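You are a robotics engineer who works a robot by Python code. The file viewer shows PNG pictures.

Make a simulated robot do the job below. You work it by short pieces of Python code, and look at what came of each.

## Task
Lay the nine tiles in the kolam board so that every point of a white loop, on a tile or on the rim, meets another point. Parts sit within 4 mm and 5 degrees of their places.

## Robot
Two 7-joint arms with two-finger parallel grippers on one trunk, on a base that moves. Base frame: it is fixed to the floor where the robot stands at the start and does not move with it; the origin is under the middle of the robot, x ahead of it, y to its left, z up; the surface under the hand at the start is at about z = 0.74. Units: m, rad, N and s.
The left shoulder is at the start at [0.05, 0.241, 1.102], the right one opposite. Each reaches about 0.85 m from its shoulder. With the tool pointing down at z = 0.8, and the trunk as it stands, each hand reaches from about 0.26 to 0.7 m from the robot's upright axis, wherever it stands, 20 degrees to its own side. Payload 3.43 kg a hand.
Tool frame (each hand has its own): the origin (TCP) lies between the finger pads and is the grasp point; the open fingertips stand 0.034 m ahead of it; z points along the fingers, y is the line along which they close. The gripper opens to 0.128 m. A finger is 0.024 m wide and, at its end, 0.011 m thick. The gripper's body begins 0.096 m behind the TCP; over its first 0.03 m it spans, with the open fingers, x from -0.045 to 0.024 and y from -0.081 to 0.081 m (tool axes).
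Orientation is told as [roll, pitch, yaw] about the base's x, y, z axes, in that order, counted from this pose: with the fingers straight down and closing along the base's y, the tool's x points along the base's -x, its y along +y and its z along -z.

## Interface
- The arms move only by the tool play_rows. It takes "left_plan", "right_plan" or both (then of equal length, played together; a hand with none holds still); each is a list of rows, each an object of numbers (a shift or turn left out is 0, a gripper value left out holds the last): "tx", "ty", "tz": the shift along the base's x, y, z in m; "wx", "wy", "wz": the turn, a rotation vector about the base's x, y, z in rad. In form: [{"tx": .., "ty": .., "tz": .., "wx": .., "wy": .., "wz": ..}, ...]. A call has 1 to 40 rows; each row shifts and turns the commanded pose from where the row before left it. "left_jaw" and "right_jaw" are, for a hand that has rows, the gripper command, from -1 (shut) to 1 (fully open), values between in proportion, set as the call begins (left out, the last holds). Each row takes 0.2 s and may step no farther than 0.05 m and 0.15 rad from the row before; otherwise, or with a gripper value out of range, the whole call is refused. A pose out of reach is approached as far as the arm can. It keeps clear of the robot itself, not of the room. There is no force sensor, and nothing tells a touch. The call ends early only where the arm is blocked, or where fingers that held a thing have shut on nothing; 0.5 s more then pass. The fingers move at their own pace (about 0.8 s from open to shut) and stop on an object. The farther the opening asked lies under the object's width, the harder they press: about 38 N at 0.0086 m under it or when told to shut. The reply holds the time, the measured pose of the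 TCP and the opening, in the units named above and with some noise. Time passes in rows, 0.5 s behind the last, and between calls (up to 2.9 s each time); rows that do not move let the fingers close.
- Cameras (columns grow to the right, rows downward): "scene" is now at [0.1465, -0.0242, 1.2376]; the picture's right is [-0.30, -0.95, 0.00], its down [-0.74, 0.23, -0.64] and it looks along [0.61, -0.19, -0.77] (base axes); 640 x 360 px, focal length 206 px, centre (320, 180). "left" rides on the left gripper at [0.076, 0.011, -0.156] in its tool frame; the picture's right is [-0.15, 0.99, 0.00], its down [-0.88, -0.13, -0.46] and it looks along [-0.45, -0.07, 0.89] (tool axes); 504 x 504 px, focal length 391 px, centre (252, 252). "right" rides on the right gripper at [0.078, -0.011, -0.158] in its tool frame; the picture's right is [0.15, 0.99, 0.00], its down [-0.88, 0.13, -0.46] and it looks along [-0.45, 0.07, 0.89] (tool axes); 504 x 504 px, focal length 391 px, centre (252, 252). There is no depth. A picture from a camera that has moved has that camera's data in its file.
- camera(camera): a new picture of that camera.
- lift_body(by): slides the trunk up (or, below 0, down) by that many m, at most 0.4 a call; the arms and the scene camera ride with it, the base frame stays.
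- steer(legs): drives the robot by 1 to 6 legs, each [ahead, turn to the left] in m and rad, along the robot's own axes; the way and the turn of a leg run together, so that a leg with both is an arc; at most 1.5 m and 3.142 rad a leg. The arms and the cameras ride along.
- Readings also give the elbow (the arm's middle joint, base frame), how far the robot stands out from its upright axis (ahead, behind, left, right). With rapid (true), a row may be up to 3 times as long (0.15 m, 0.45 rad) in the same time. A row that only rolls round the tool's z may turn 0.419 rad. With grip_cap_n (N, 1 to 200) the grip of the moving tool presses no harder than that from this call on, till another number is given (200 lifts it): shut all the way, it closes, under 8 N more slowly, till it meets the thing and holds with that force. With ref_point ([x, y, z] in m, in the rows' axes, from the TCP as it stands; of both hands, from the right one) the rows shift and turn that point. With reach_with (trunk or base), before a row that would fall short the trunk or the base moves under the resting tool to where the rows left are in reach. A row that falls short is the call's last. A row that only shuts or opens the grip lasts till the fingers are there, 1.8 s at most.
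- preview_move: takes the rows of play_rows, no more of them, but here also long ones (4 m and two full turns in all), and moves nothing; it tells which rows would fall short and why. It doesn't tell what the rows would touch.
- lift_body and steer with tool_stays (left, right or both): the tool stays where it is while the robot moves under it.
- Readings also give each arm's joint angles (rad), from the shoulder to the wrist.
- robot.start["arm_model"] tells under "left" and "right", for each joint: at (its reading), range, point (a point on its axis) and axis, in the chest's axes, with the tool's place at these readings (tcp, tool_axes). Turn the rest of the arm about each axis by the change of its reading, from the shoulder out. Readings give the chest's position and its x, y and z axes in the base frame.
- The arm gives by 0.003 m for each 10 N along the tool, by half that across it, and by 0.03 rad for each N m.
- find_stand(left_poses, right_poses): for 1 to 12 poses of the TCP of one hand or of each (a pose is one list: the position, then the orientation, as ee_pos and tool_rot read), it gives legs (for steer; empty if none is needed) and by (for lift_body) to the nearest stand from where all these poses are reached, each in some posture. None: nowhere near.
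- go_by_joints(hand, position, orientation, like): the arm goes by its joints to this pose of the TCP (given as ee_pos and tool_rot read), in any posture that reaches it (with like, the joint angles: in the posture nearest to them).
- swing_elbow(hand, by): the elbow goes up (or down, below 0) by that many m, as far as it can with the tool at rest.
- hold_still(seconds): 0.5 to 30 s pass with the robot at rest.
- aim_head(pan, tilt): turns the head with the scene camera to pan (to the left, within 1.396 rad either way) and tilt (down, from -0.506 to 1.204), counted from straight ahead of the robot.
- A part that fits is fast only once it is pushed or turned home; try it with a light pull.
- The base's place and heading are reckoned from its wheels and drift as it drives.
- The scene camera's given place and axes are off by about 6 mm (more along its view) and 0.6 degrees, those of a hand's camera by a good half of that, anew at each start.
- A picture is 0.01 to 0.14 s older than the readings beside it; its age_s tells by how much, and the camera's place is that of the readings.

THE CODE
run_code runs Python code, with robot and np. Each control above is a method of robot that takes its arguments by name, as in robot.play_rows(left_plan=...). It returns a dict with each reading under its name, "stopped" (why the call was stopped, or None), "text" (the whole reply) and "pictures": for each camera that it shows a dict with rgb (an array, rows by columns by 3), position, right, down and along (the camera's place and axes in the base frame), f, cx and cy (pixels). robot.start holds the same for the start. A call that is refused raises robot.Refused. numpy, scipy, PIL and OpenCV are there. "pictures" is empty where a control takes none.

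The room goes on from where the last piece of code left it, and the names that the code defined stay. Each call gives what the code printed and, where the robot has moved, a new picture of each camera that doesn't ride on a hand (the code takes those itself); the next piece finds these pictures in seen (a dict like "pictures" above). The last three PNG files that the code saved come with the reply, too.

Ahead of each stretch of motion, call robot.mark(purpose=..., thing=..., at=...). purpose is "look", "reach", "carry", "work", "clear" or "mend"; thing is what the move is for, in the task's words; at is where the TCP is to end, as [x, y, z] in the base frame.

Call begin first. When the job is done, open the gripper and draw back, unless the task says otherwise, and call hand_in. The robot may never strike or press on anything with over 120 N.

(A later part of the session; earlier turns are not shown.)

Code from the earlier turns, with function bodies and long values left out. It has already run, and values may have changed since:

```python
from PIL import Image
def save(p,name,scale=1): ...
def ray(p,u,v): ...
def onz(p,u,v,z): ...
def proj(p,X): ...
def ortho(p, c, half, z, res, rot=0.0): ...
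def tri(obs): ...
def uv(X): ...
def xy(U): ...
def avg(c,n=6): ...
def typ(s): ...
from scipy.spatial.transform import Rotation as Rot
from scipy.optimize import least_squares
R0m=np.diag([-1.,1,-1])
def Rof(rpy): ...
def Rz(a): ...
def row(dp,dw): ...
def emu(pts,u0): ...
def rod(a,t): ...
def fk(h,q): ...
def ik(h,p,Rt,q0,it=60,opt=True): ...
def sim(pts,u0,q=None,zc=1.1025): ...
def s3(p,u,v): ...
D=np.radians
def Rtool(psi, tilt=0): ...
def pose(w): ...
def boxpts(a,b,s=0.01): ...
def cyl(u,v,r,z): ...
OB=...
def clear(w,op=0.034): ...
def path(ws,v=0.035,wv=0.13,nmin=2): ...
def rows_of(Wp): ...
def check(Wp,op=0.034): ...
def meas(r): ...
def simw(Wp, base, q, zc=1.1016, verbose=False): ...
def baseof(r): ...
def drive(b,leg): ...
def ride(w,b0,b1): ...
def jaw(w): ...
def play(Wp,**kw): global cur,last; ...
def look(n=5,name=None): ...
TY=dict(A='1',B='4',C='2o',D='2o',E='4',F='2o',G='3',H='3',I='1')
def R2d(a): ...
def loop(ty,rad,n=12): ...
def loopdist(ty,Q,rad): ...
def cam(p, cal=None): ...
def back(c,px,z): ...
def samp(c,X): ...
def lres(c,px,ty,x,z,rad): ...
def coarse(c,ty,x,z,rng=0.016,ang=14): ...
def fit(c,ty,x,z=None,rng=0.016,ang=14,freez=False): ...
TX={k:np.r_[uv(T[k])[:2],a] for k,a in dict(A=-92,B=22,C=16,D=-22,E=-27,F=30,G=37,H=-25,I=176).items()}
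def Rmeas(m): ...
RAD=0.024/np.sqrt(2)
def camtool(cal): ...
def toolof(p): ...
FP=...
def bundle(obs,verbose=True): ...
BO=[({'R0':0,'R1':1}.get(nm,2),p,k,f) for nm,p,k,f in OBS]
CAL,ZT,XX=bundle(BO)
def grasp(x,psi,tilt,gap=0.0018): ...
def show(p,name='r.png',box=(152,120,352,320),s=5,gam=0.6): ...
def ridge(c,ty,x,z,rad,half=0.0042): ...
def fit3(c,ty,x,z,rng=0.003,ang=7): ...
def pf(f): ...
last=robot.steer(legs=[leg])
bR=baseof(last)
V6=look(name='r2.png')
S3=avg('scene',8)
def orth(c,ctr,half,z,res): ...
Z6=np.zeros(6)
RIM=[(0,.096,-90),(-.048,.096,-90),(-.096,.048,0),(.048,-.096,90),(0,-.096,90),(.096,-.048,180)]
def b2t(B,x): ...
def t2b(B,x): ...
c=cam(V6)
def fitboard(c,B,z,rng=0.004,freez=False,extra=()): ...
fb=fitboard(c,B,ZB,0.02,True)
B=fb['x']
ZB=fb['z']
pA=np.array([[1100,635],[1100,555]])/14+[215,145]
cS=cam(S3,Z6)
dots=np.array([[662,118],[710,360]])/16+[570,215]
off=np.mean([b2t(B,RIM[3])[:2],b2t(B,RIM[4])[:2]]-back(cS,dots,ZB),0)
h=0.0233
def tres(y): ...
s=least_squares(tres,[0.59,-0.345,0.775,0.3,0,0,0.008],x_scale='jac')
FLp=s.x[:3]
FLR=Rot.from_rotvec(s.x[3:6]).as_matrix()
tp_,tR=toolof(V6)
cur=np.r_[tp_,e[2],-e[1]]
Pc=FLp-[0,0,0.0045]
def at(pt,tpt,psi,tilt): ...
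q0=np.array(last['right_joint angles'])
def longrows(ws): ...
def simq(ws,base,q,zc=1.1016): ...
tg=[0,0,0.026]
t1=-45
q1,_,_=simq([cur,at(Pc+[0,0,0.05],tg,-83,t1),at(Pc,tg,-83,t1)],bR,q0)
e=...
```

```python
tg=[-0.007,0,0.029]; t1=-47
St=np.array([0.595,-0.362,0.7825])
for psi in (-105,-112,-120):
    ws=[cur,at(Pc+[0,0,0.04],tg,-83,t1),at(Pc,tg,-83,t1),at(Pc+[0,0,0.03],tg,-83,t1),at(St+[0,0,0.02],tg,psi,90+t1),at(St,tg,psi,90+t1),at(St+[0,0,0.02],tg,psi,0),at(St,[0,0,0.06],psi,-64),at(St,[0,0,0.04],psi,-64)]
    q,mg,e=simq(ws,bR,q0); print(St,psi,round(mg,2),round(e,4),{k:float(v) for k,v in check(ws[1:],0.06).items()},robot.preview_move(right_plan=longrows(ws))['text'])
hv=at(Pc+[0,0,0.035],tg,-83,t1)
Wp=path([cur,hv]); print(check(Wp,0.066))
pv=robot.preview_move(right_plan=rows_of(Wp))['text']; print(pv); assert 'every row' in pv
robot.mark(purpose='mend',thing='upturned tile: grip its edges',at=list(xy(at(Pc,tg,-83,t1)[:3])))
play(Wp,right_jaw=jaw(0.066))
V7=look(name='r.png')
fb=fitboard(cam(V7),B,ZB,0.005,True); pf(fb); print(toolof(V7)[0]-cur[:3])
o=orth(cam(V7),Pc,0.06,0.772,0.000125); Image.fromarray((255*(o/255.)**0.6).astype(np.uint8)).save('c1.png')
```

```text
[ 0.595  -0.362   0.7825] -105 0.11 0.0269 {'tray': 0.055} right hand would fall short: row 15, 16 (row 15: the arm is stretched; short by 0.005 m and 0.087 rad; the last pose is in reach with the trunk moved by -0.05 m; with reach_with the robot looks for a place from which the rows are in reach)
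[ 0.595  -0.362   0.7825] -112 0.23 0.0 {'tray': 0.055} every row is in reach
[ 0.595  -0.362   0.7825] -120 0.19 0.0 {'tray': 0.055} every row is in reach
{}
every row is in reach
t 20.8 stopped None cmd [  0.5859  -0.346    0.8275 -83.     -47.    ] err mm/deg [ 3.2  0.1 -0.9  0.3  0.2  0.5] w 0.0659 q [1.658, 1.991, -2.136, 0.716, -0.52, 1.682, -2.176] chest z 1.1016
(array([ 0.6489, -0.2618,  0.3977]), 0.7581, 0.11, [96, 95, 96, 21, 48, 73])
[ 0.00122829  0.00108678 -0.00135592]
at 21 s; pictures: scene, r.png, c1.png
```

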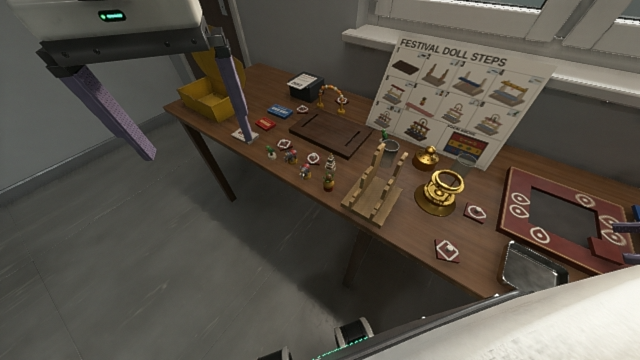

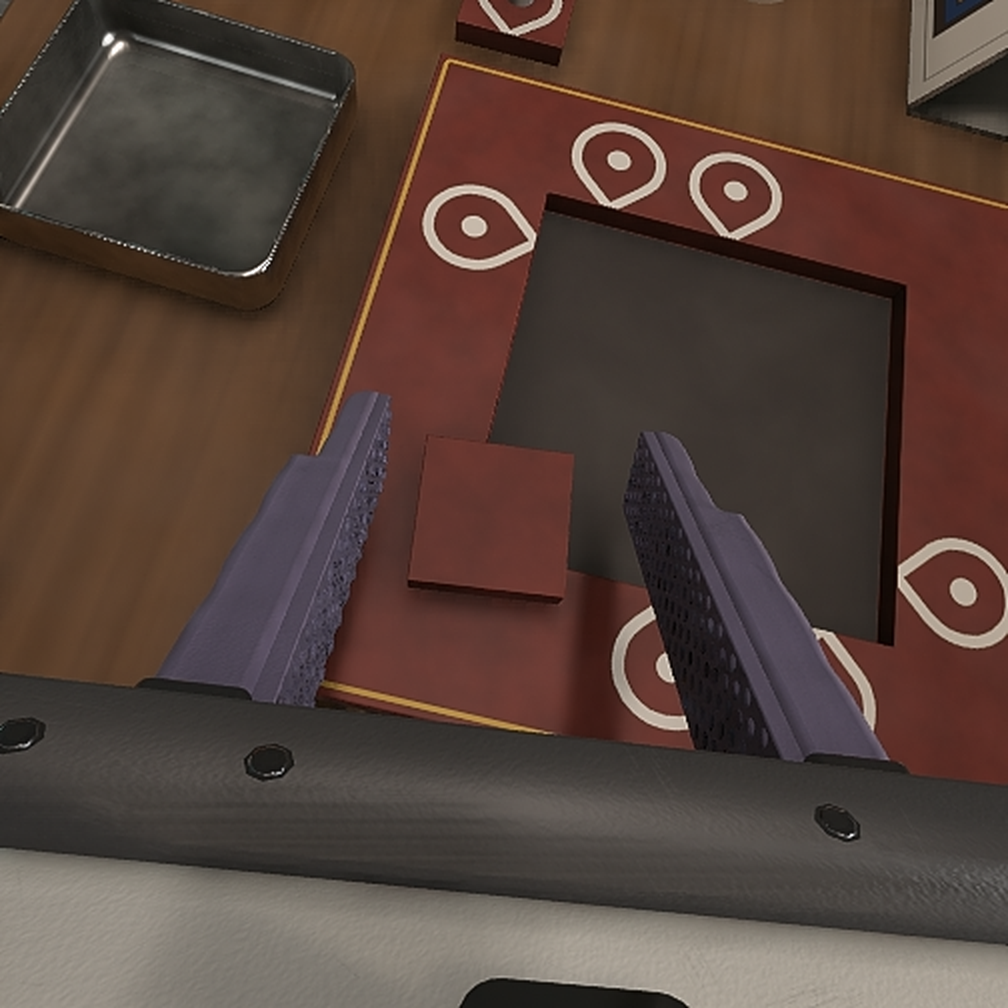

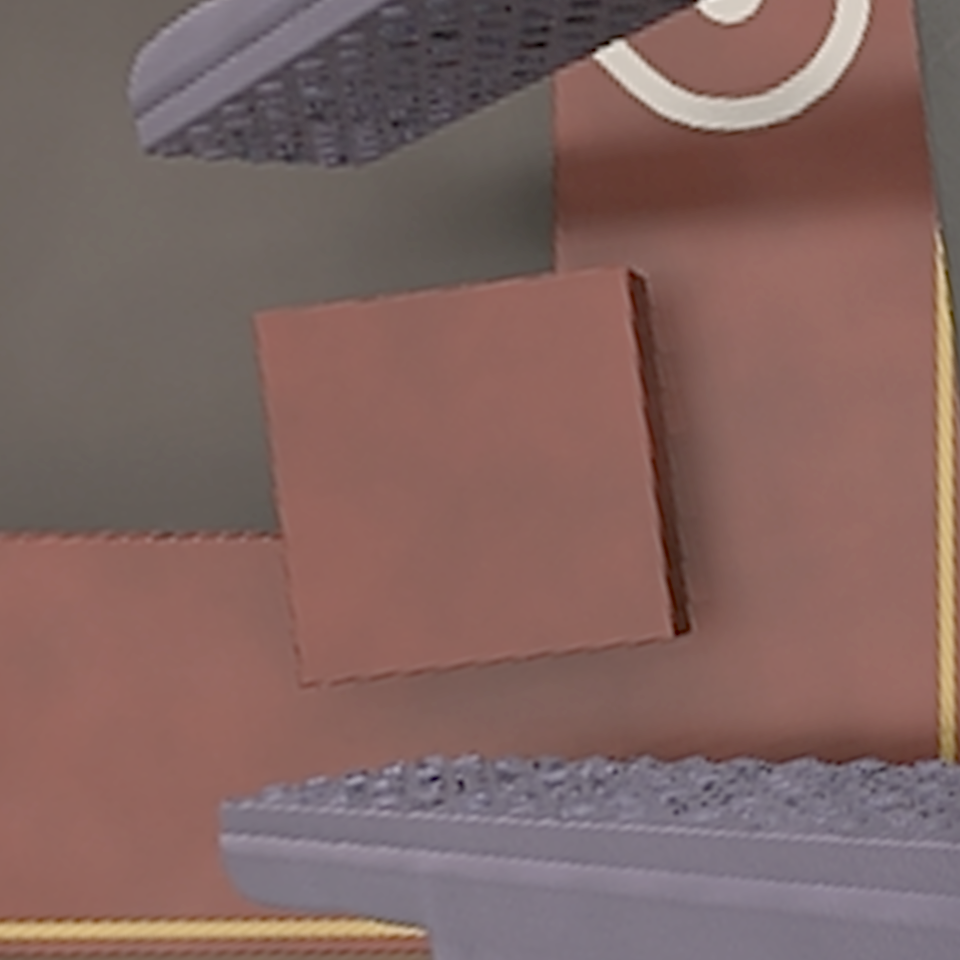

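```python
BB=[(3,V6,fitboard(cam(V6),B,ZB,0.003,True)),(3,V7,fb)]
def bundle(obs,bobs):
    keys=sorted({(g,k) for g,p,k,f in obs})+sorted({(g,'board') for g,p,f in bobs}); vs=list({id(o[1]):o[1] for o in obs+bobs}.values())
    allo=obs+[(g,p,'board',f) for g,p,f in bobs]; n0=12
    x0=np.r_[CAL,ZT,0.012,0.034,0,0,ZB,np.concatenate([[f['x'] for g,p,k,f in allo if (g,k)==kk][0] for kk in keys]),np.zeros(6*len(vs))]
    def res(y):
        out=[y[:3]/0.005,y[3:6]/0.008,[(y[7]-.012)/.0005,(y[8]-.034)/.0005,y[9]/.0005,y[10]/.0005]]
        cs={}
        for i,p in enumerate(vs):
            d=y[n0+3*len(keys)+6*i:][:6]; cs[id(p)]=cam(p,y[:6]+d); out.append(d/np.r_[[0.0005]*3,[0.0015]*3])
        for g,p,k,f in allo:
            i=n0+3*keys.index((g,k))
            if k!='board': out.append(lres(cs[id(p)],f['px'],TY[k],y[i:i+3],y[6],RAD)/0.2)
            else: out+=[lres(cs[id(p)],px,'1',b2t(y[i:i+3],x),y[11],RAD)/0.2 for px,x in zip(f['pxs'],RIM) if len(px)]
        ct=camtool(y[:6])
        for (sx,yy),px in FP: out.append((proj(ct,[sx*y[7]+y[10],yy+np.sign(yy)*y[9],y[8]])-px)/0.5)
        return np.concatenate(out)
    s=least_squares(res,x0,x_scale='jac',loss='soft_l1',f_scale=2)
    sd=np.sqrt(np.diag(np.linalg.inv(s.jac.T@s.jac)))
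    print('cal',(s.x[:n0]*1e3).round(2),'\nsd',(sd[:n0]*1e3).round(2),'fing',(s.fun[-12:]/2).round(1),'\nview',(s.x[n0+3*len(keys):]*1e3).round(1).reshape(-1,6))
    return s.x[:6],s.x[6],s.x[11],{kk:s.x[n0+3*i:n0+3+3*i] for i,kk in enumerate(keys)}
CAL,ZT,ZB,XX=bundle(BO,BB); print(XX)
c=cam(V7); fb=fitboard(c,B,ZB,0.004,True); pf(fb); B=fb['x']
show(V7,'c1.png',(255,80,470,340),5,0.6)
o=ortho(c,B,0.085,fb['z']-0.0003,0.00015,D(B[2])); Image.fromarray((255*(o/255.)**0.6).astype(np.uint8)).save('c2.png')
print(back(c,np.array([[427,435],[573,454],[559,597],[408,585.]])/2,fb['z']+0.0135))
```

```text
cal [ -2.72  -4.39  -7.95  -1.2    3.6   -0.66 751.16  11.82  34.03   1.03   0.01 760.28] 
sd [0.25 0.4  0.48 0.88 0.99 1.06 0.59 0.13 0.45 0.18 0.37 0.57] fing [ 0.2 -0.3 -0.4 -0.2 -0.   0.3  0.1  0.3  0.2  0.1 -0.4 -0.3] 
view [[-0.   0.  -0.  -0.7 -0.4 -0.2]
 [-0.  -0.1  0.2  1.5 -0.1 -0. ]
 [ 0.2 -0.3  0.8  0.1  1.2  0.3]
 [ 0.1 -0.1 -0.5  0.2 -0.3  0.8]
 [-0.2  0.5  0.6 -1.2 -0.8 -0.5]
 [ 0.5  0.3 -0.7 -0.5  0.8 -0.1]
 [ 0.3 -0.4  0.  -0.4  0.1 -0.7]
 [-0.2  0.  -0.4  1.   1.  -0.5]]
{(0, 'A'): array([  0.54064028,  -0.08539498, -89.27406395]), (0, 'B'): array([ 0.38995233, -0.05123672, 22.80622808]), (1, 'E'): array([  0.45050912,   0.51662929, -27.52910451]), (1, 'F'): array([ 0.45286754,  0.38937633, 30.12154161]), (2, 'E'): array([  0.45139194,   0.52006711, -27.56893011]), (2, 'G'): array([ 0.66120868,  0.60503529, 36.33879921]), (2, 'H'): array([  0.81549682,   0.50652638, -22.58427746]), (2, 'I'): array([  0.81532852,   0.38785115, 176.95516153]), (3, 'board'): array([ 0.64882613, -0.26209498,  0.51861376])}
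(array([ 0.6489, -0.2622,  0.5111]), 0.7596, 0.09, [96, 95, 96, 21, 48, 74])
[[ 0.55801309 -0.30773254]
 [ 0.60441565 -0.30165698]
 [ 0.60909561 -0.34840447]
 [ 0.5646999  -0.35584868]]
at 21 s; pictures: c1.png, c2.png
```

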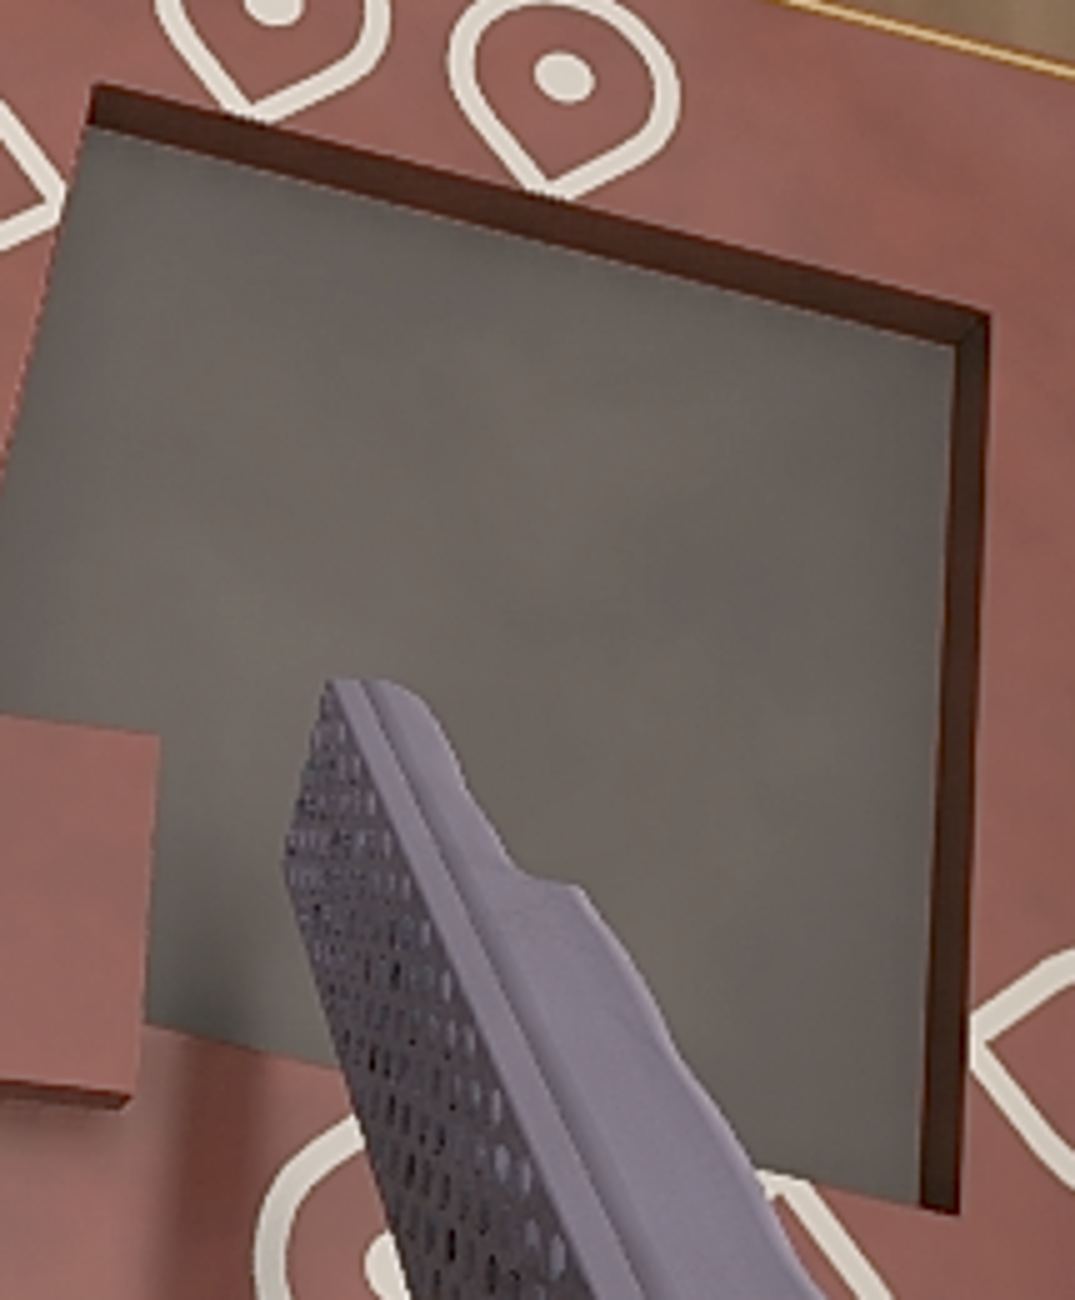

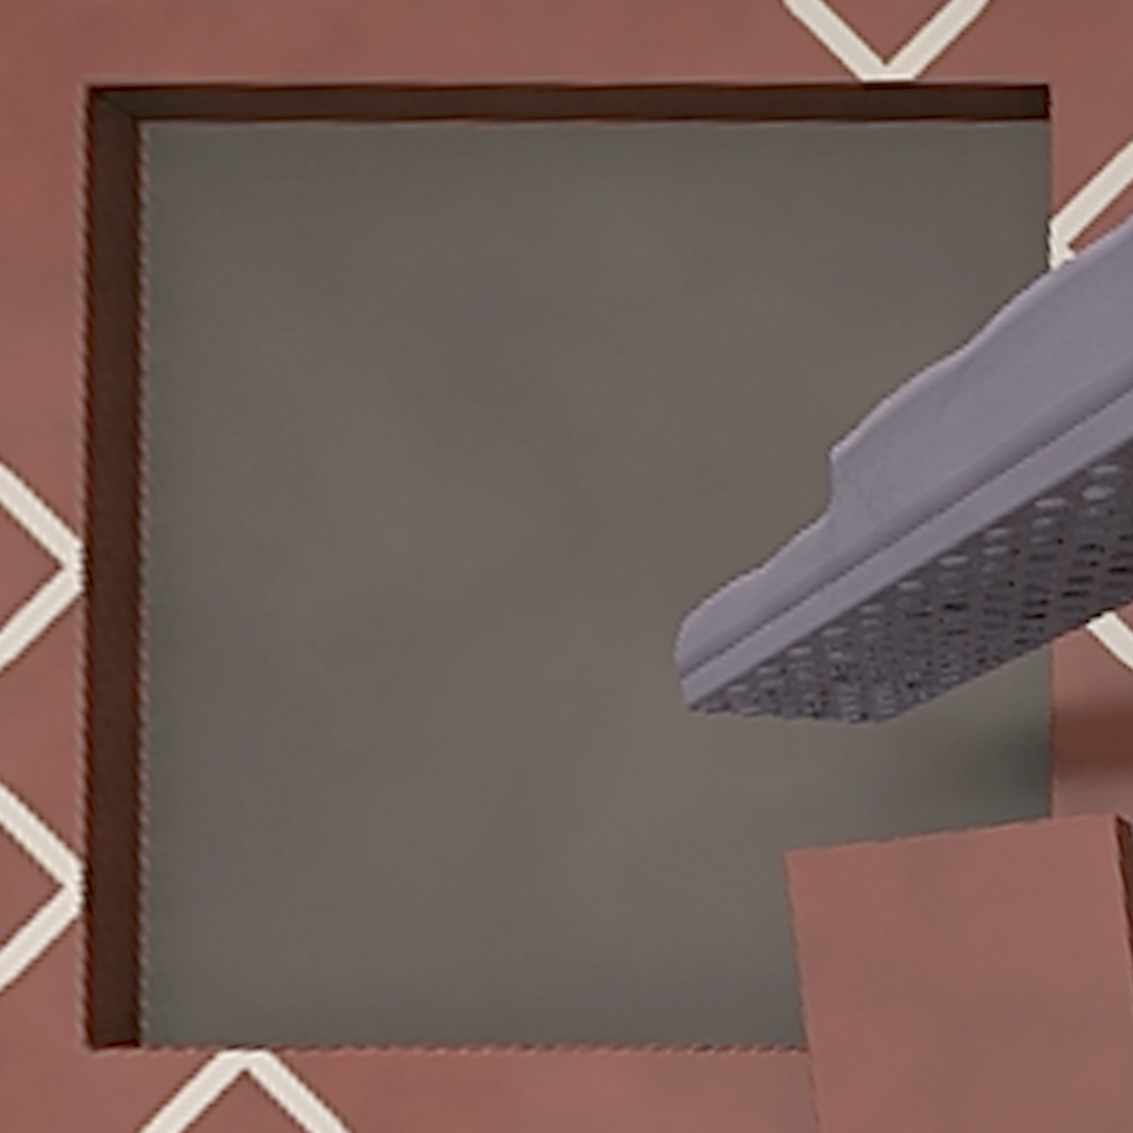

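```python
Pc=np.array([0.5840,-0.3283,0.7686])
g1=at(Pc+[-0.001,-0.0008,0.0008],tg,-83,t1)
play(path([cur,g1],v=0.012))
V8=look(); fb=fitboard(cam(V8),B,ZB,0.004,True); pf(fb); p_,R_=toolof(V8); print(p_-cur[:3],'corner above rim',(p_+R_@[-0.012,0,0.034])[2]-fb['z'],'grasp pt',p_+R_@tg)
assert (p_+R_@[-0.012,0,0.034])[2]-fb['z']<0.004
play([cur,cur],right_jaw=-1,grip_cap_n=14)
V9=look(name='r.png')
```

```text
t 22.0 stopped None cmd [  0.585   -0.3454   0.7943 -83.     -47.    ] err mm/deg [ 1.   0.4 -0.8  0.   0.2  0.2] w 0.0659 q [1.805, 1.97, -2.325, 0.658, -0.508, 1.656, -2.231] chest z 1.1016
(array([ 0.6486, -0.2635,  0.5072]), 0.7592, 0.08, [96, 96, 96, 59, 9, 18])
[ 0.00022738  0.000258   -0.00182775] corner above rim 0.0012517229364464866 grasp pt [ 0.58338046 -0.32886613  0.76754462]
t 24.3 stopped None cmd [  0.585   -0.3454   0.7943 -83.     -47.    ] err mm/deg [ 1.4  0.7 -0.8  0.   0.2  0.2] w 0.0465 q [1.805, 1.97, -2.325, 0.656, -0.508, 1.656, -2.231] chest z 1.1016
at 24 s; pictures: scene, r.png
```

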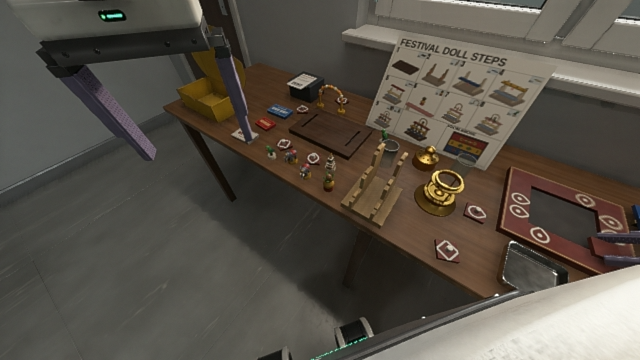

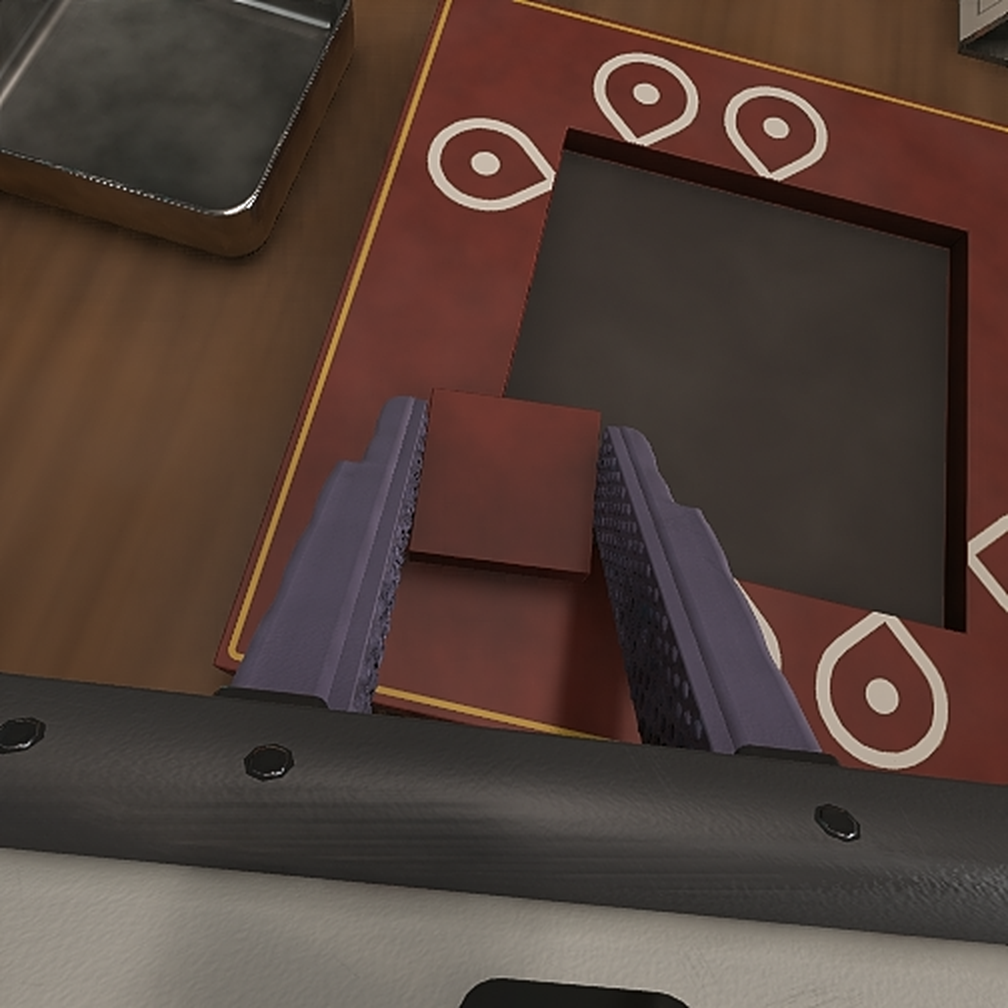

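```python
c=cam(V9); fb=fitboard(c,B,ZB,0.004,True); pf(fb); p_,R_=toolof(V9)
cs=back(c,np.array([[432,388],[601,411],[587,574],[410,551.]])/2,fb['z']+0.0135); print(cs,np.linalg.norm(cs-np.roll(cs,1,0),axis=1))
tg=R_.T@(np.r_[cs.mean(0),fb['z']+0.009]-p_); print(tg)
St=np.array([0.595,-0.362,0.7597+0.0235])
def pathp(ws,tpt,**kw):
    return np.array([at(w[:3],tpt,w[3],w[4]) for w in path(ws,**kw)])
def ptof(w,tpt): return np.r_[w[:3]+Rtool(w[3],w[4])@tpt,w[3:]]
w0=ptof(cur,tg)
Wp=pathp([w0,w0+[0.001,0.001,0.022,0,3],[0.59,-0.345,0.806,-100,5],np.r_[St+[0,0,0.007],-114,90+t1]],tg,v=0.015)
print(len(Wp),check(Wp,0.05)); pv=robot.preview_move(right_plan=rows_of(Wp))['text']; print(pv); assert 'every row' in pv
robot.mark(purpose='mend',thing='upturned tile: stand it on its edge on the rim',at=list(xy(at(St,tg,-114,43)[:3])))
play(Wp)
V10=look(name='r.png'); fb=fitboard(cam(V10),B,ZB,0.005,True); pf(fb); p_,R_=toolof(V10); print(p_-cur[:3],p_+R_@tg)
```

```text
(array([ 0.6487, -0.2634,  0.512 ]), 0.7594, 0.08, [96, 96, 96, 87, 0, 18])
[[ 0.55728463 -0.3085631 ]
 [ 0.60423747 -0.30249602]
 [ 0.60896849 -0.34950135]
 [ 0.56340127 -0.3549033 ]] [0.04674213 0.04734319 0.04724282 0.0458863 ]
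[-0.0064927  -0.00028141  0.02828908]
16 {'tray': np.float64(0.057)}
every row is in reach
t 27.8 stopped None cmd [   0.605    -0.3402    0.8065 -114.       43.    ] err mm/deg [ 1.9  1.5 -0.7 -0.1  0.2  0.4] w 0.0465 q [0.353, 1.689, -0.937, 1.33, -1.705, 1.684, -0.525] chest z 1.1013
(array([ 0.6495, -0.262 ,  0.385 ]), 0.7592, 0.08, [0, 0, 0, 79, 93, 0])
[ 0.00105076  0.00049417 -0.00077082] [ 0.59613112 -0.36158647  0.78948843]
at 28 s; pictures: scene, r.png
```

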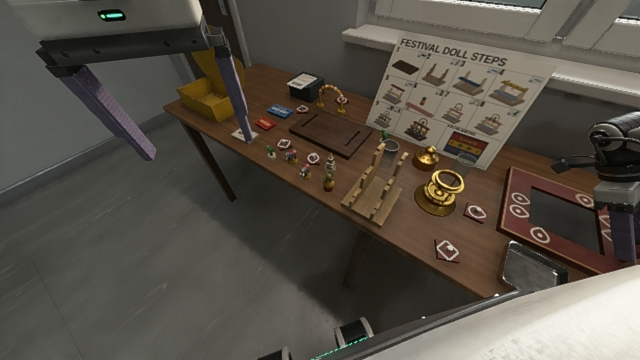

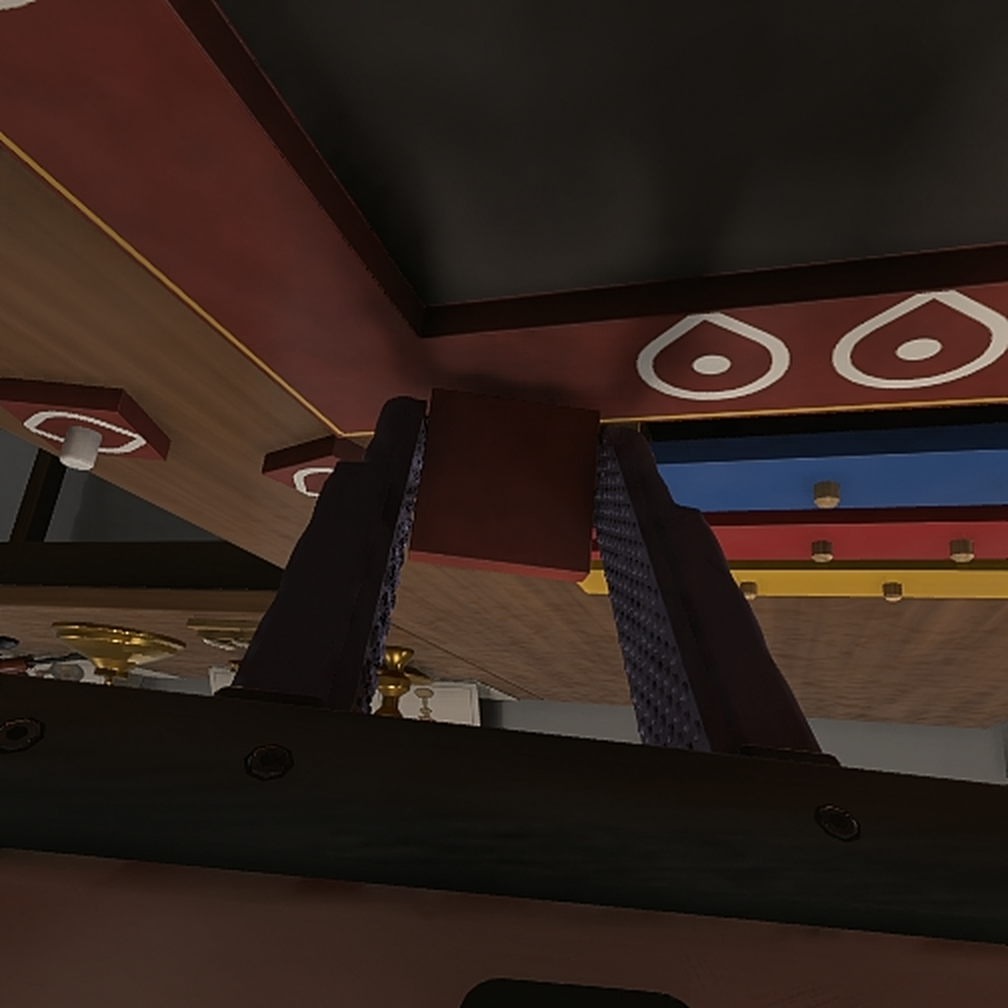

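```python
print(tri([(cam(V6),332,261.5),(cam(V10),413,250)]))
play(path([cur,cur+[0,0,-0.0076,0,0]],v=0.004))
V11=look(); fb=fitboard(cam(V11),B,ZB,0.004,True); pf(fb); p_,R_=toolof(V11); print(p_-cur[:3],p_+R_@tg,(p_+R_@tg)[2]-fb['z'])
assert (p_+R_@tg)[2]-fb['z']<0.025
Stt=p_+R_@tg
play([cur,cur],right_jaw=jaw(0.068))
V12=look(name='r.png')
```

```text
(array([ 0.68271028, -0.44329053,  0.764825  ]), [array([-0.1, -0. ]), array([0.2, 0.1])])
t 28.6 stopped None cmd [   0.605    -0.3402    0.7989 -114.       43.    ] err mm/deg [ 1.6  0.3  0.  -0.1  0.1  0.3] w 0.0465 q [0.347, 1.676, -0.942, 1.319, -1.707, 1.672, -0.522] chest z 1.1013
(array([ 0.6501, -0.2628,  0.4943]), 0.7599, 0.08, [0, 0, 0, 77, 95, 0])
[ 0.00198349 -0.000257    0.00089605] [ 0.59708974 -0.36230201  0.78349136] 0.023636681718686603
t 29.4 stopped None cmd [   0.605    -0.3402    0.7989 -114.       43.    ] err mm/deg [ 1.9  0.7 -1.1 -0.1  0.   0.2] w 0.0676 q [0.347, 1.674, -0.942, 1.319, -1.709, 1.672, -0.52] chest z 1.1013
at 29 s; pictures: scene, r.png
```

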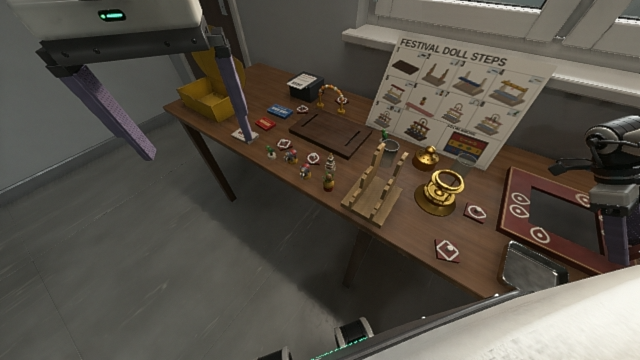

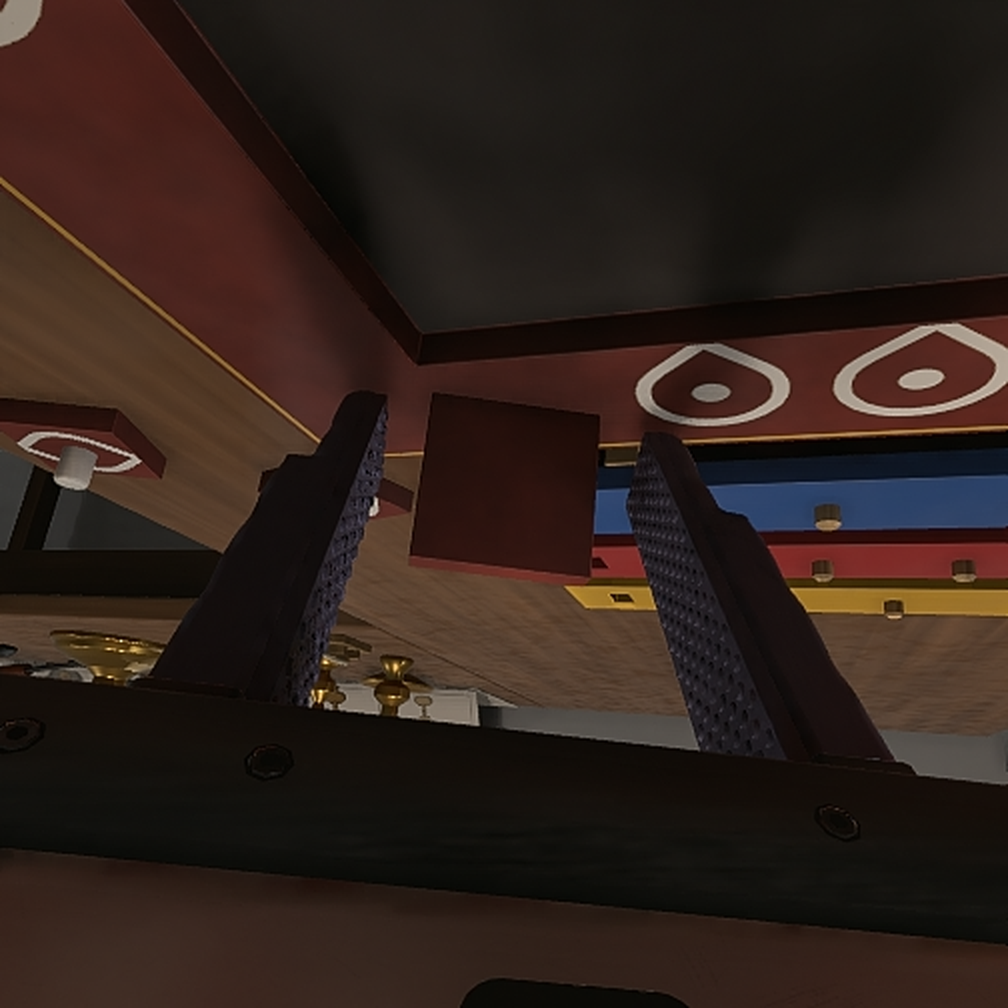

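```python
psi=-114; nn=np.array([np.cos(D(psi)),np.sin(D(psi)),0]); tq=np.array([0.004,0,0.034]); Stt[2]=0.783
w0=ptof(cur,tq)
for t2 in (-68,-66,-64,-62):
    Wp=pathp([w0,np.r_[Stt+nn*0.008+[0,0,0.018],psi,-10],np.r_[Stt+nn*0.028+[0,0,0.010],psi,t2]],tq,v=0.015)
    gk=at(Stt+nn*0.009,tq,psi,t2)
    pv=robot.preview_move(right_plan=rows_of(list(Wp)+[gk]))['text']; print(t2,pv)
    if 'every row' in pv: break
assert 'every row' in pv
robot.mark(purpose='mend',thing='standing tile: grip its knob',at=list(xy(gk[:3])))
play(Wp)
V13=look(name='r.png'); fb=fitboard(cam(V13),B,ZB,0.005,True); pf(fb); print(toolof(V13)[0]-cur[:3])
```

```text
-68 every row is in reach
t 33.2 stopped None cmd [   0.5723   -0.418     0.802  -114.      -68.    ] err mm/deg [ 1.5  1.  -0.3  0.4  0.   0.9] w 0.0676 q [2.246, 2.15, -2.232, 0.169, -0.552, 1.868, -2.119] chest z 1.102
(array([ 0.6487, -0.2647,  0.4895]), 0.7603, 0.11, [95, 91, 93, 96, 57, 92])
[ 0.00090776 -0.00160062 -0.00041253]
at 33 s; pictures: scene, r.png
```

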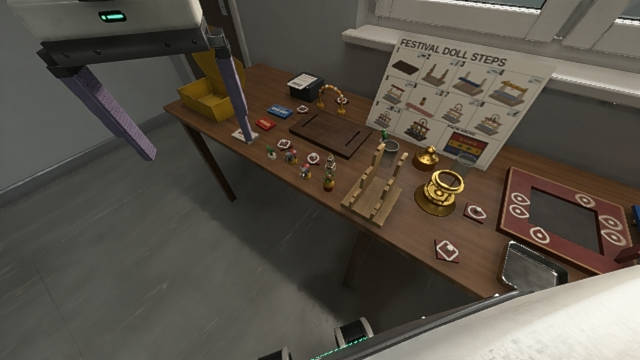

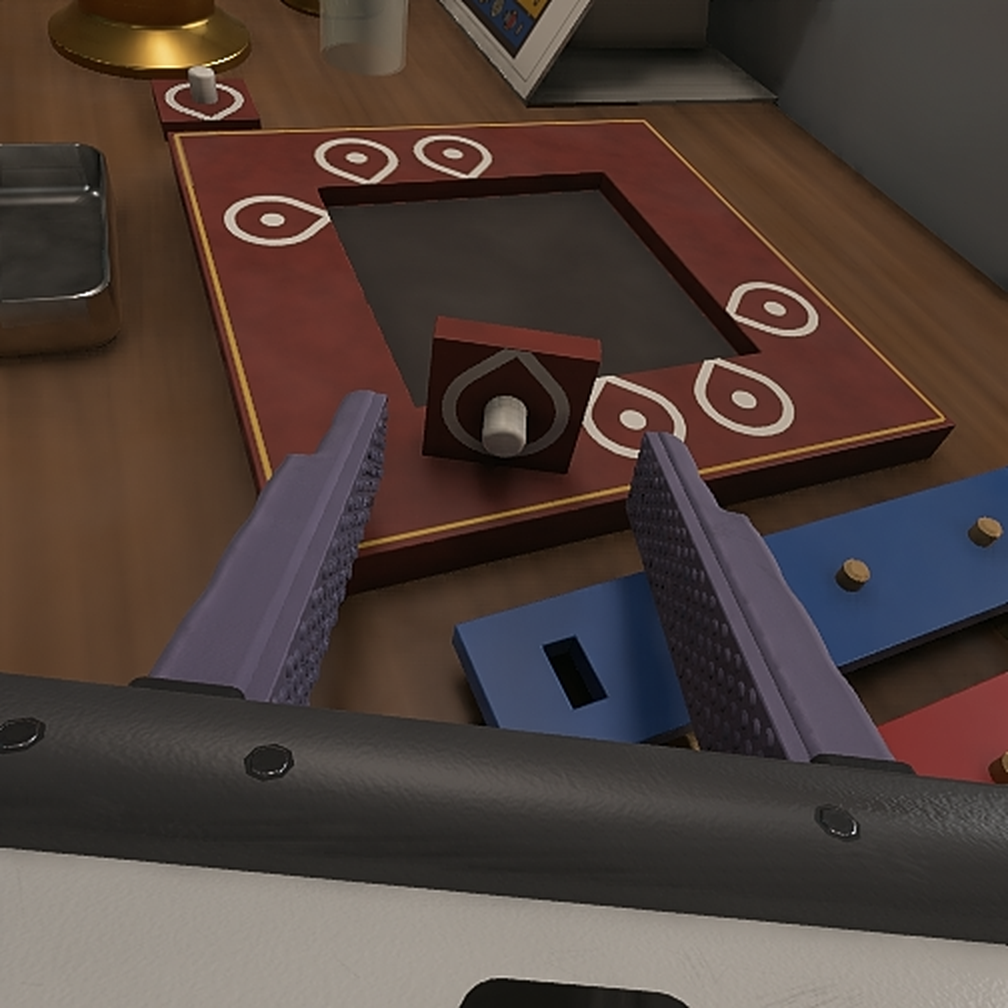

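```python
def standfit(p,x0,zr):
    c=cam(p)
    def cface(y):
        n=np.array([np.cos(D(y[2])),np.sin(D(y[2])),0]); M=np.array([[0,0,1.],np.cross(n,[0,0,1.]),n]); o=np.r_[y[:2],zr+0.0235]
        return dict(c,position=M@(c['position']-o),right=M@c['right'],down=M@c['down'],along=M@c['along'])
    cf=cface(x0); f=fit3(cf,'1',[0,0,0],0.0,rng=0.005,ang=0); pf(f)
    s=least_squares(lambda y:np.r_[lres(cface(y),f['px'],'1',np.zeros(3),0.0,RAD),(y[2]-x0[2])*0.3],x0,x_scale=[1e-3,1e-3,1],loss='soft_l1',f_scale=0.15)
    return s.x,cface(s.x)
y,cf=standfit(V13,np.r_[(Stt+nn*0.0045)[:2],psi],fb['z']-0.0003); print(y,Stt+nn*0.0045)
print(back(cf,np.array([[435,337],[600,360],[423,453],[569,473.]])/2,0)*1e3)
face=np.r_[y[:2],fb['z']+0.0232]
err=toolof(V13)[0]-cur[:3]
gk=at(face+nn*(0.0015+0.008*np.sin(D(22)))-err,tq,psi,t2); print(gk)
assert np.linalg.norm(face-Stt-nn*0.0045)<0.004
Wp=path([cur,gk],v=0.008)
play(Wp,right_jaw=jaw(0.034))
V14=look(name='r.png'); fb=fitboard(cam(V14),B,ZB,0.005,True); pf(fb); p_,R_=toolof(V14)
y,cf=standfit(V14,y,fb['z']-0.0003); face=np.r_[y[:2],fb['z']+0.0232]; print(y,'face centre in tool',R_.T@(face-p_),'gap',(p_+R_@[0.012,0,0.034]-face)@nn)
```

```text
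(array([-0.0029, -0.0003, -0.2176]), 0.0, 0.37, 79)
[   0.59373779   -0.36973399 -113.75333245] [ 0.59525943 -0.36641296  0.783     ]
[[ 23.82346618  23.0370599 ]
 [ 24.12520224 -22.96500322]
 [-21.96209244  23.29458051]
 [-22.25715074 -23.94683353]]
[   0.57756947   -0.40240917    0.79292727 -114.          -68.        ]
t 34.9 stopped None cmd [   0.5776   -0.4024    0.7929 -114.      -68.    ] err mm/deg [ 1.6  1.1 -0.8 -0.   0.2  0.5] w 0.0467 q [2.161, 2.244, -2.182, 0.429, -0.525, 1.724, -2.054] chest z 1.102
(array([ 0.6486, -0.2639,  0.4175]), 0.7606, 0.12, [95, 96, 95, 96, 54, 96])
(array([0.0006, 0.0005, 0.0351]), 0.0, 0.09, 66)
[   0.59364001   -0.36898418 -113.84929759] face centre in tool [ 0.00577909 -0.00030216  0.03796735] gap 0.0013517241998686304
at 35 s; pictures: scene, r.png
```

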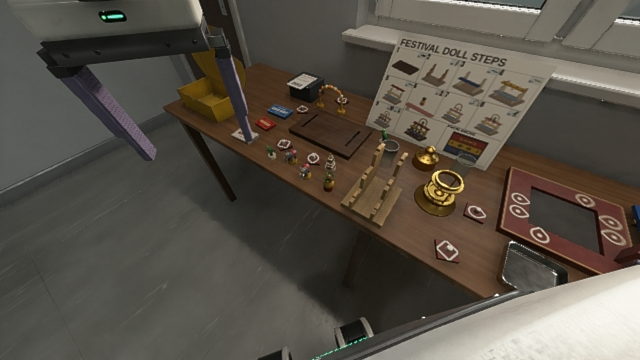

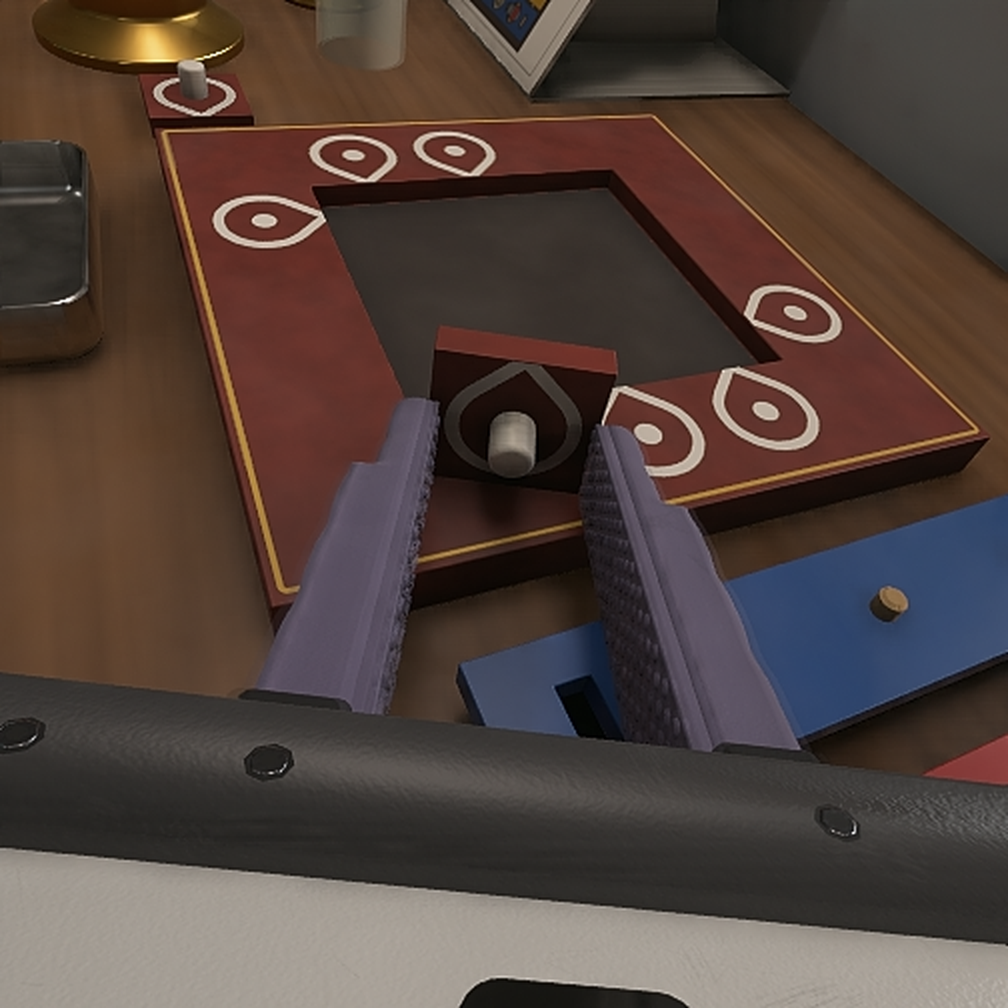

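```python
play([cur,cur],right_jaw=-1)
V15=look(); show(V15)
fb=fitboard(cam(V15),B,ZB,0.005,True); pf(fb); p_,R_=toolof(V15)
y,cf=standfit(V15,y,fb['z']-0.0003); face=np.r_[y[:2],fb['z']+0.0232]; print(y,'face centre in tool',R_.T@(face-p_))
```

```text
t 37.5 stopped None cmd [   0.5776   -0.4024    0.7929 -114.      -68.    ] err mm/deg [ 1.6  1.1 -1.  -0.   0.2  0.5] w 0.0113 q [2.162, 2.244, -2.183, 0.426, -0.527, 1.726, -2.054] chest z 1.102
(array([ 0.6486, -0.2639,  0.4213]), 0.7606, 0.12, [96, 91, 95, 96, 73, 96])
(array([-0.    , -0.0002,  0.1633]), 0.0, 0.04, 32)
[   0.59376097   -0.36904151 -113.81221481] face centre in tool [ 0.00585528 -0.00014881  0.03793715]
at 38 s; pictures: scene, r.png
```

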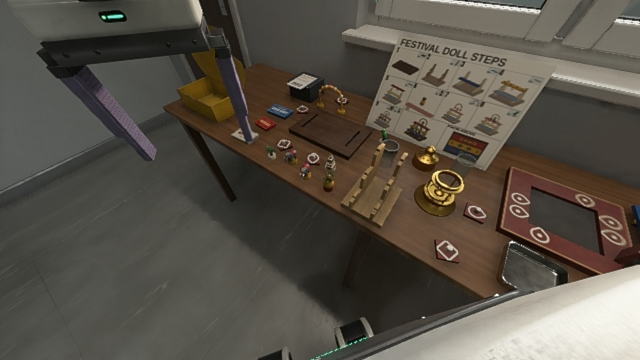

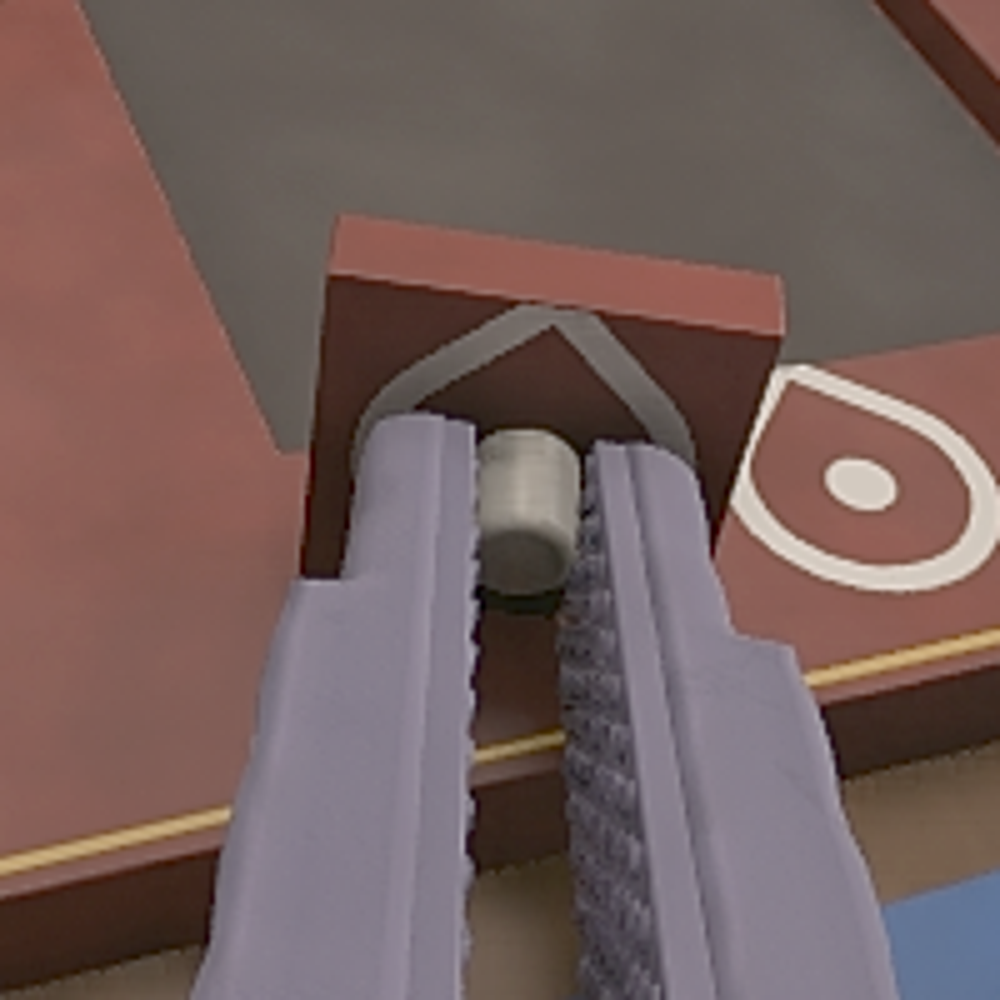

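```python
tf=R_.T@(face-p_); B=np.array([0.6490,-0.2630,0.47]); ZB=0.7600
w0=ptof(cur,tf); tgt=b2t(B,[-0.046,-0.046,90])
Wp=pathp([w0,w0+[0.002,0.006,0.014,0,4],[0.602,-0.33,0.797,-102,-20],[tgt[0],tgt[1],ZB+0.014,-89.5,22]],tf,v=0.015,wv=0.12)
print(len(Wp),check(Wp,0.012)); pv=robot.preview_move(right_plan=rows_of(Wp))['text']; print(pv); assert 'every row' in pv
robot.mark(purpose='carry',thing='one-point tile to the near right place of the kolam board',at=list(xy(Wp[-1][:3]-[0.002,0.002,0.014])))
play(Wp)
def state(ty,th,n=5,name='r.png',rng=0.004):
    global B,ZBv,HX,HZ,PV
    PV=look(n); c=cam(PV); p_,R_=toolof(PV); fc=p_+R_@tf
    if name: show(PV,name,(0,0,504,400),2.5,0.7)
    try:
        fb=fitboard(c,B,ZB,rng,True,extra=PLACED.values()); pf(fb)
        if sum(fb['n'])>60 and fb['rms']<0.45 and abs(fb['z']-ZB)<0.004: B=fb['x']; ZBv=fb['z']
        else: print('board fit rejected')
    except Exception as e: print('no board fit',e)
    f=fit3(c,ty,np.r_[fc[:2],th],fc[2]); pf(f)
    HX=t2b(B,f['x']); HZ=fc[2]-ZBv
    print('tool err',((p_-cur[:3])*1e3).round(1),'in-hand shift',((f['x'][:2]-fc[:2])*1e3).round(1),'| tile in board mm',(HX[:2]*1e3).round(2),'deg',HX[2].round(2),'height',round(HZ*1e3,1))
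    return f
PLACED={}
f=state('1',90)
```

```text
17 {}
every row is in reach
t 41.2 stopped None cmd [  0.6035  -0.3006   0.8114 -89.5     22.    ] err mm/deg [ 2.3 -0.2  0.3 -0.3  0.2  0.5] w 0.0113 q [0.756, 1.96, -1.307, 1.71, -1.651, 1.29, -0.794] chest z 1.1012
(array([ 0.6482, -0.2633,  0.4962]), 0.7606, 0.09, [0, 0, 43, 96, 50, 60])
(array([ 0.6038, -0.3104, 90.1415]), 0.7745, 0.04, 32)
tool err [ 0.2 -0.9  0.5] in-hand shift [-0.  -0.1] | tile in board mm [-44.74 -46.75] deg 89.65 height 14.0
at 41 s; pictures: scene, r.png
```

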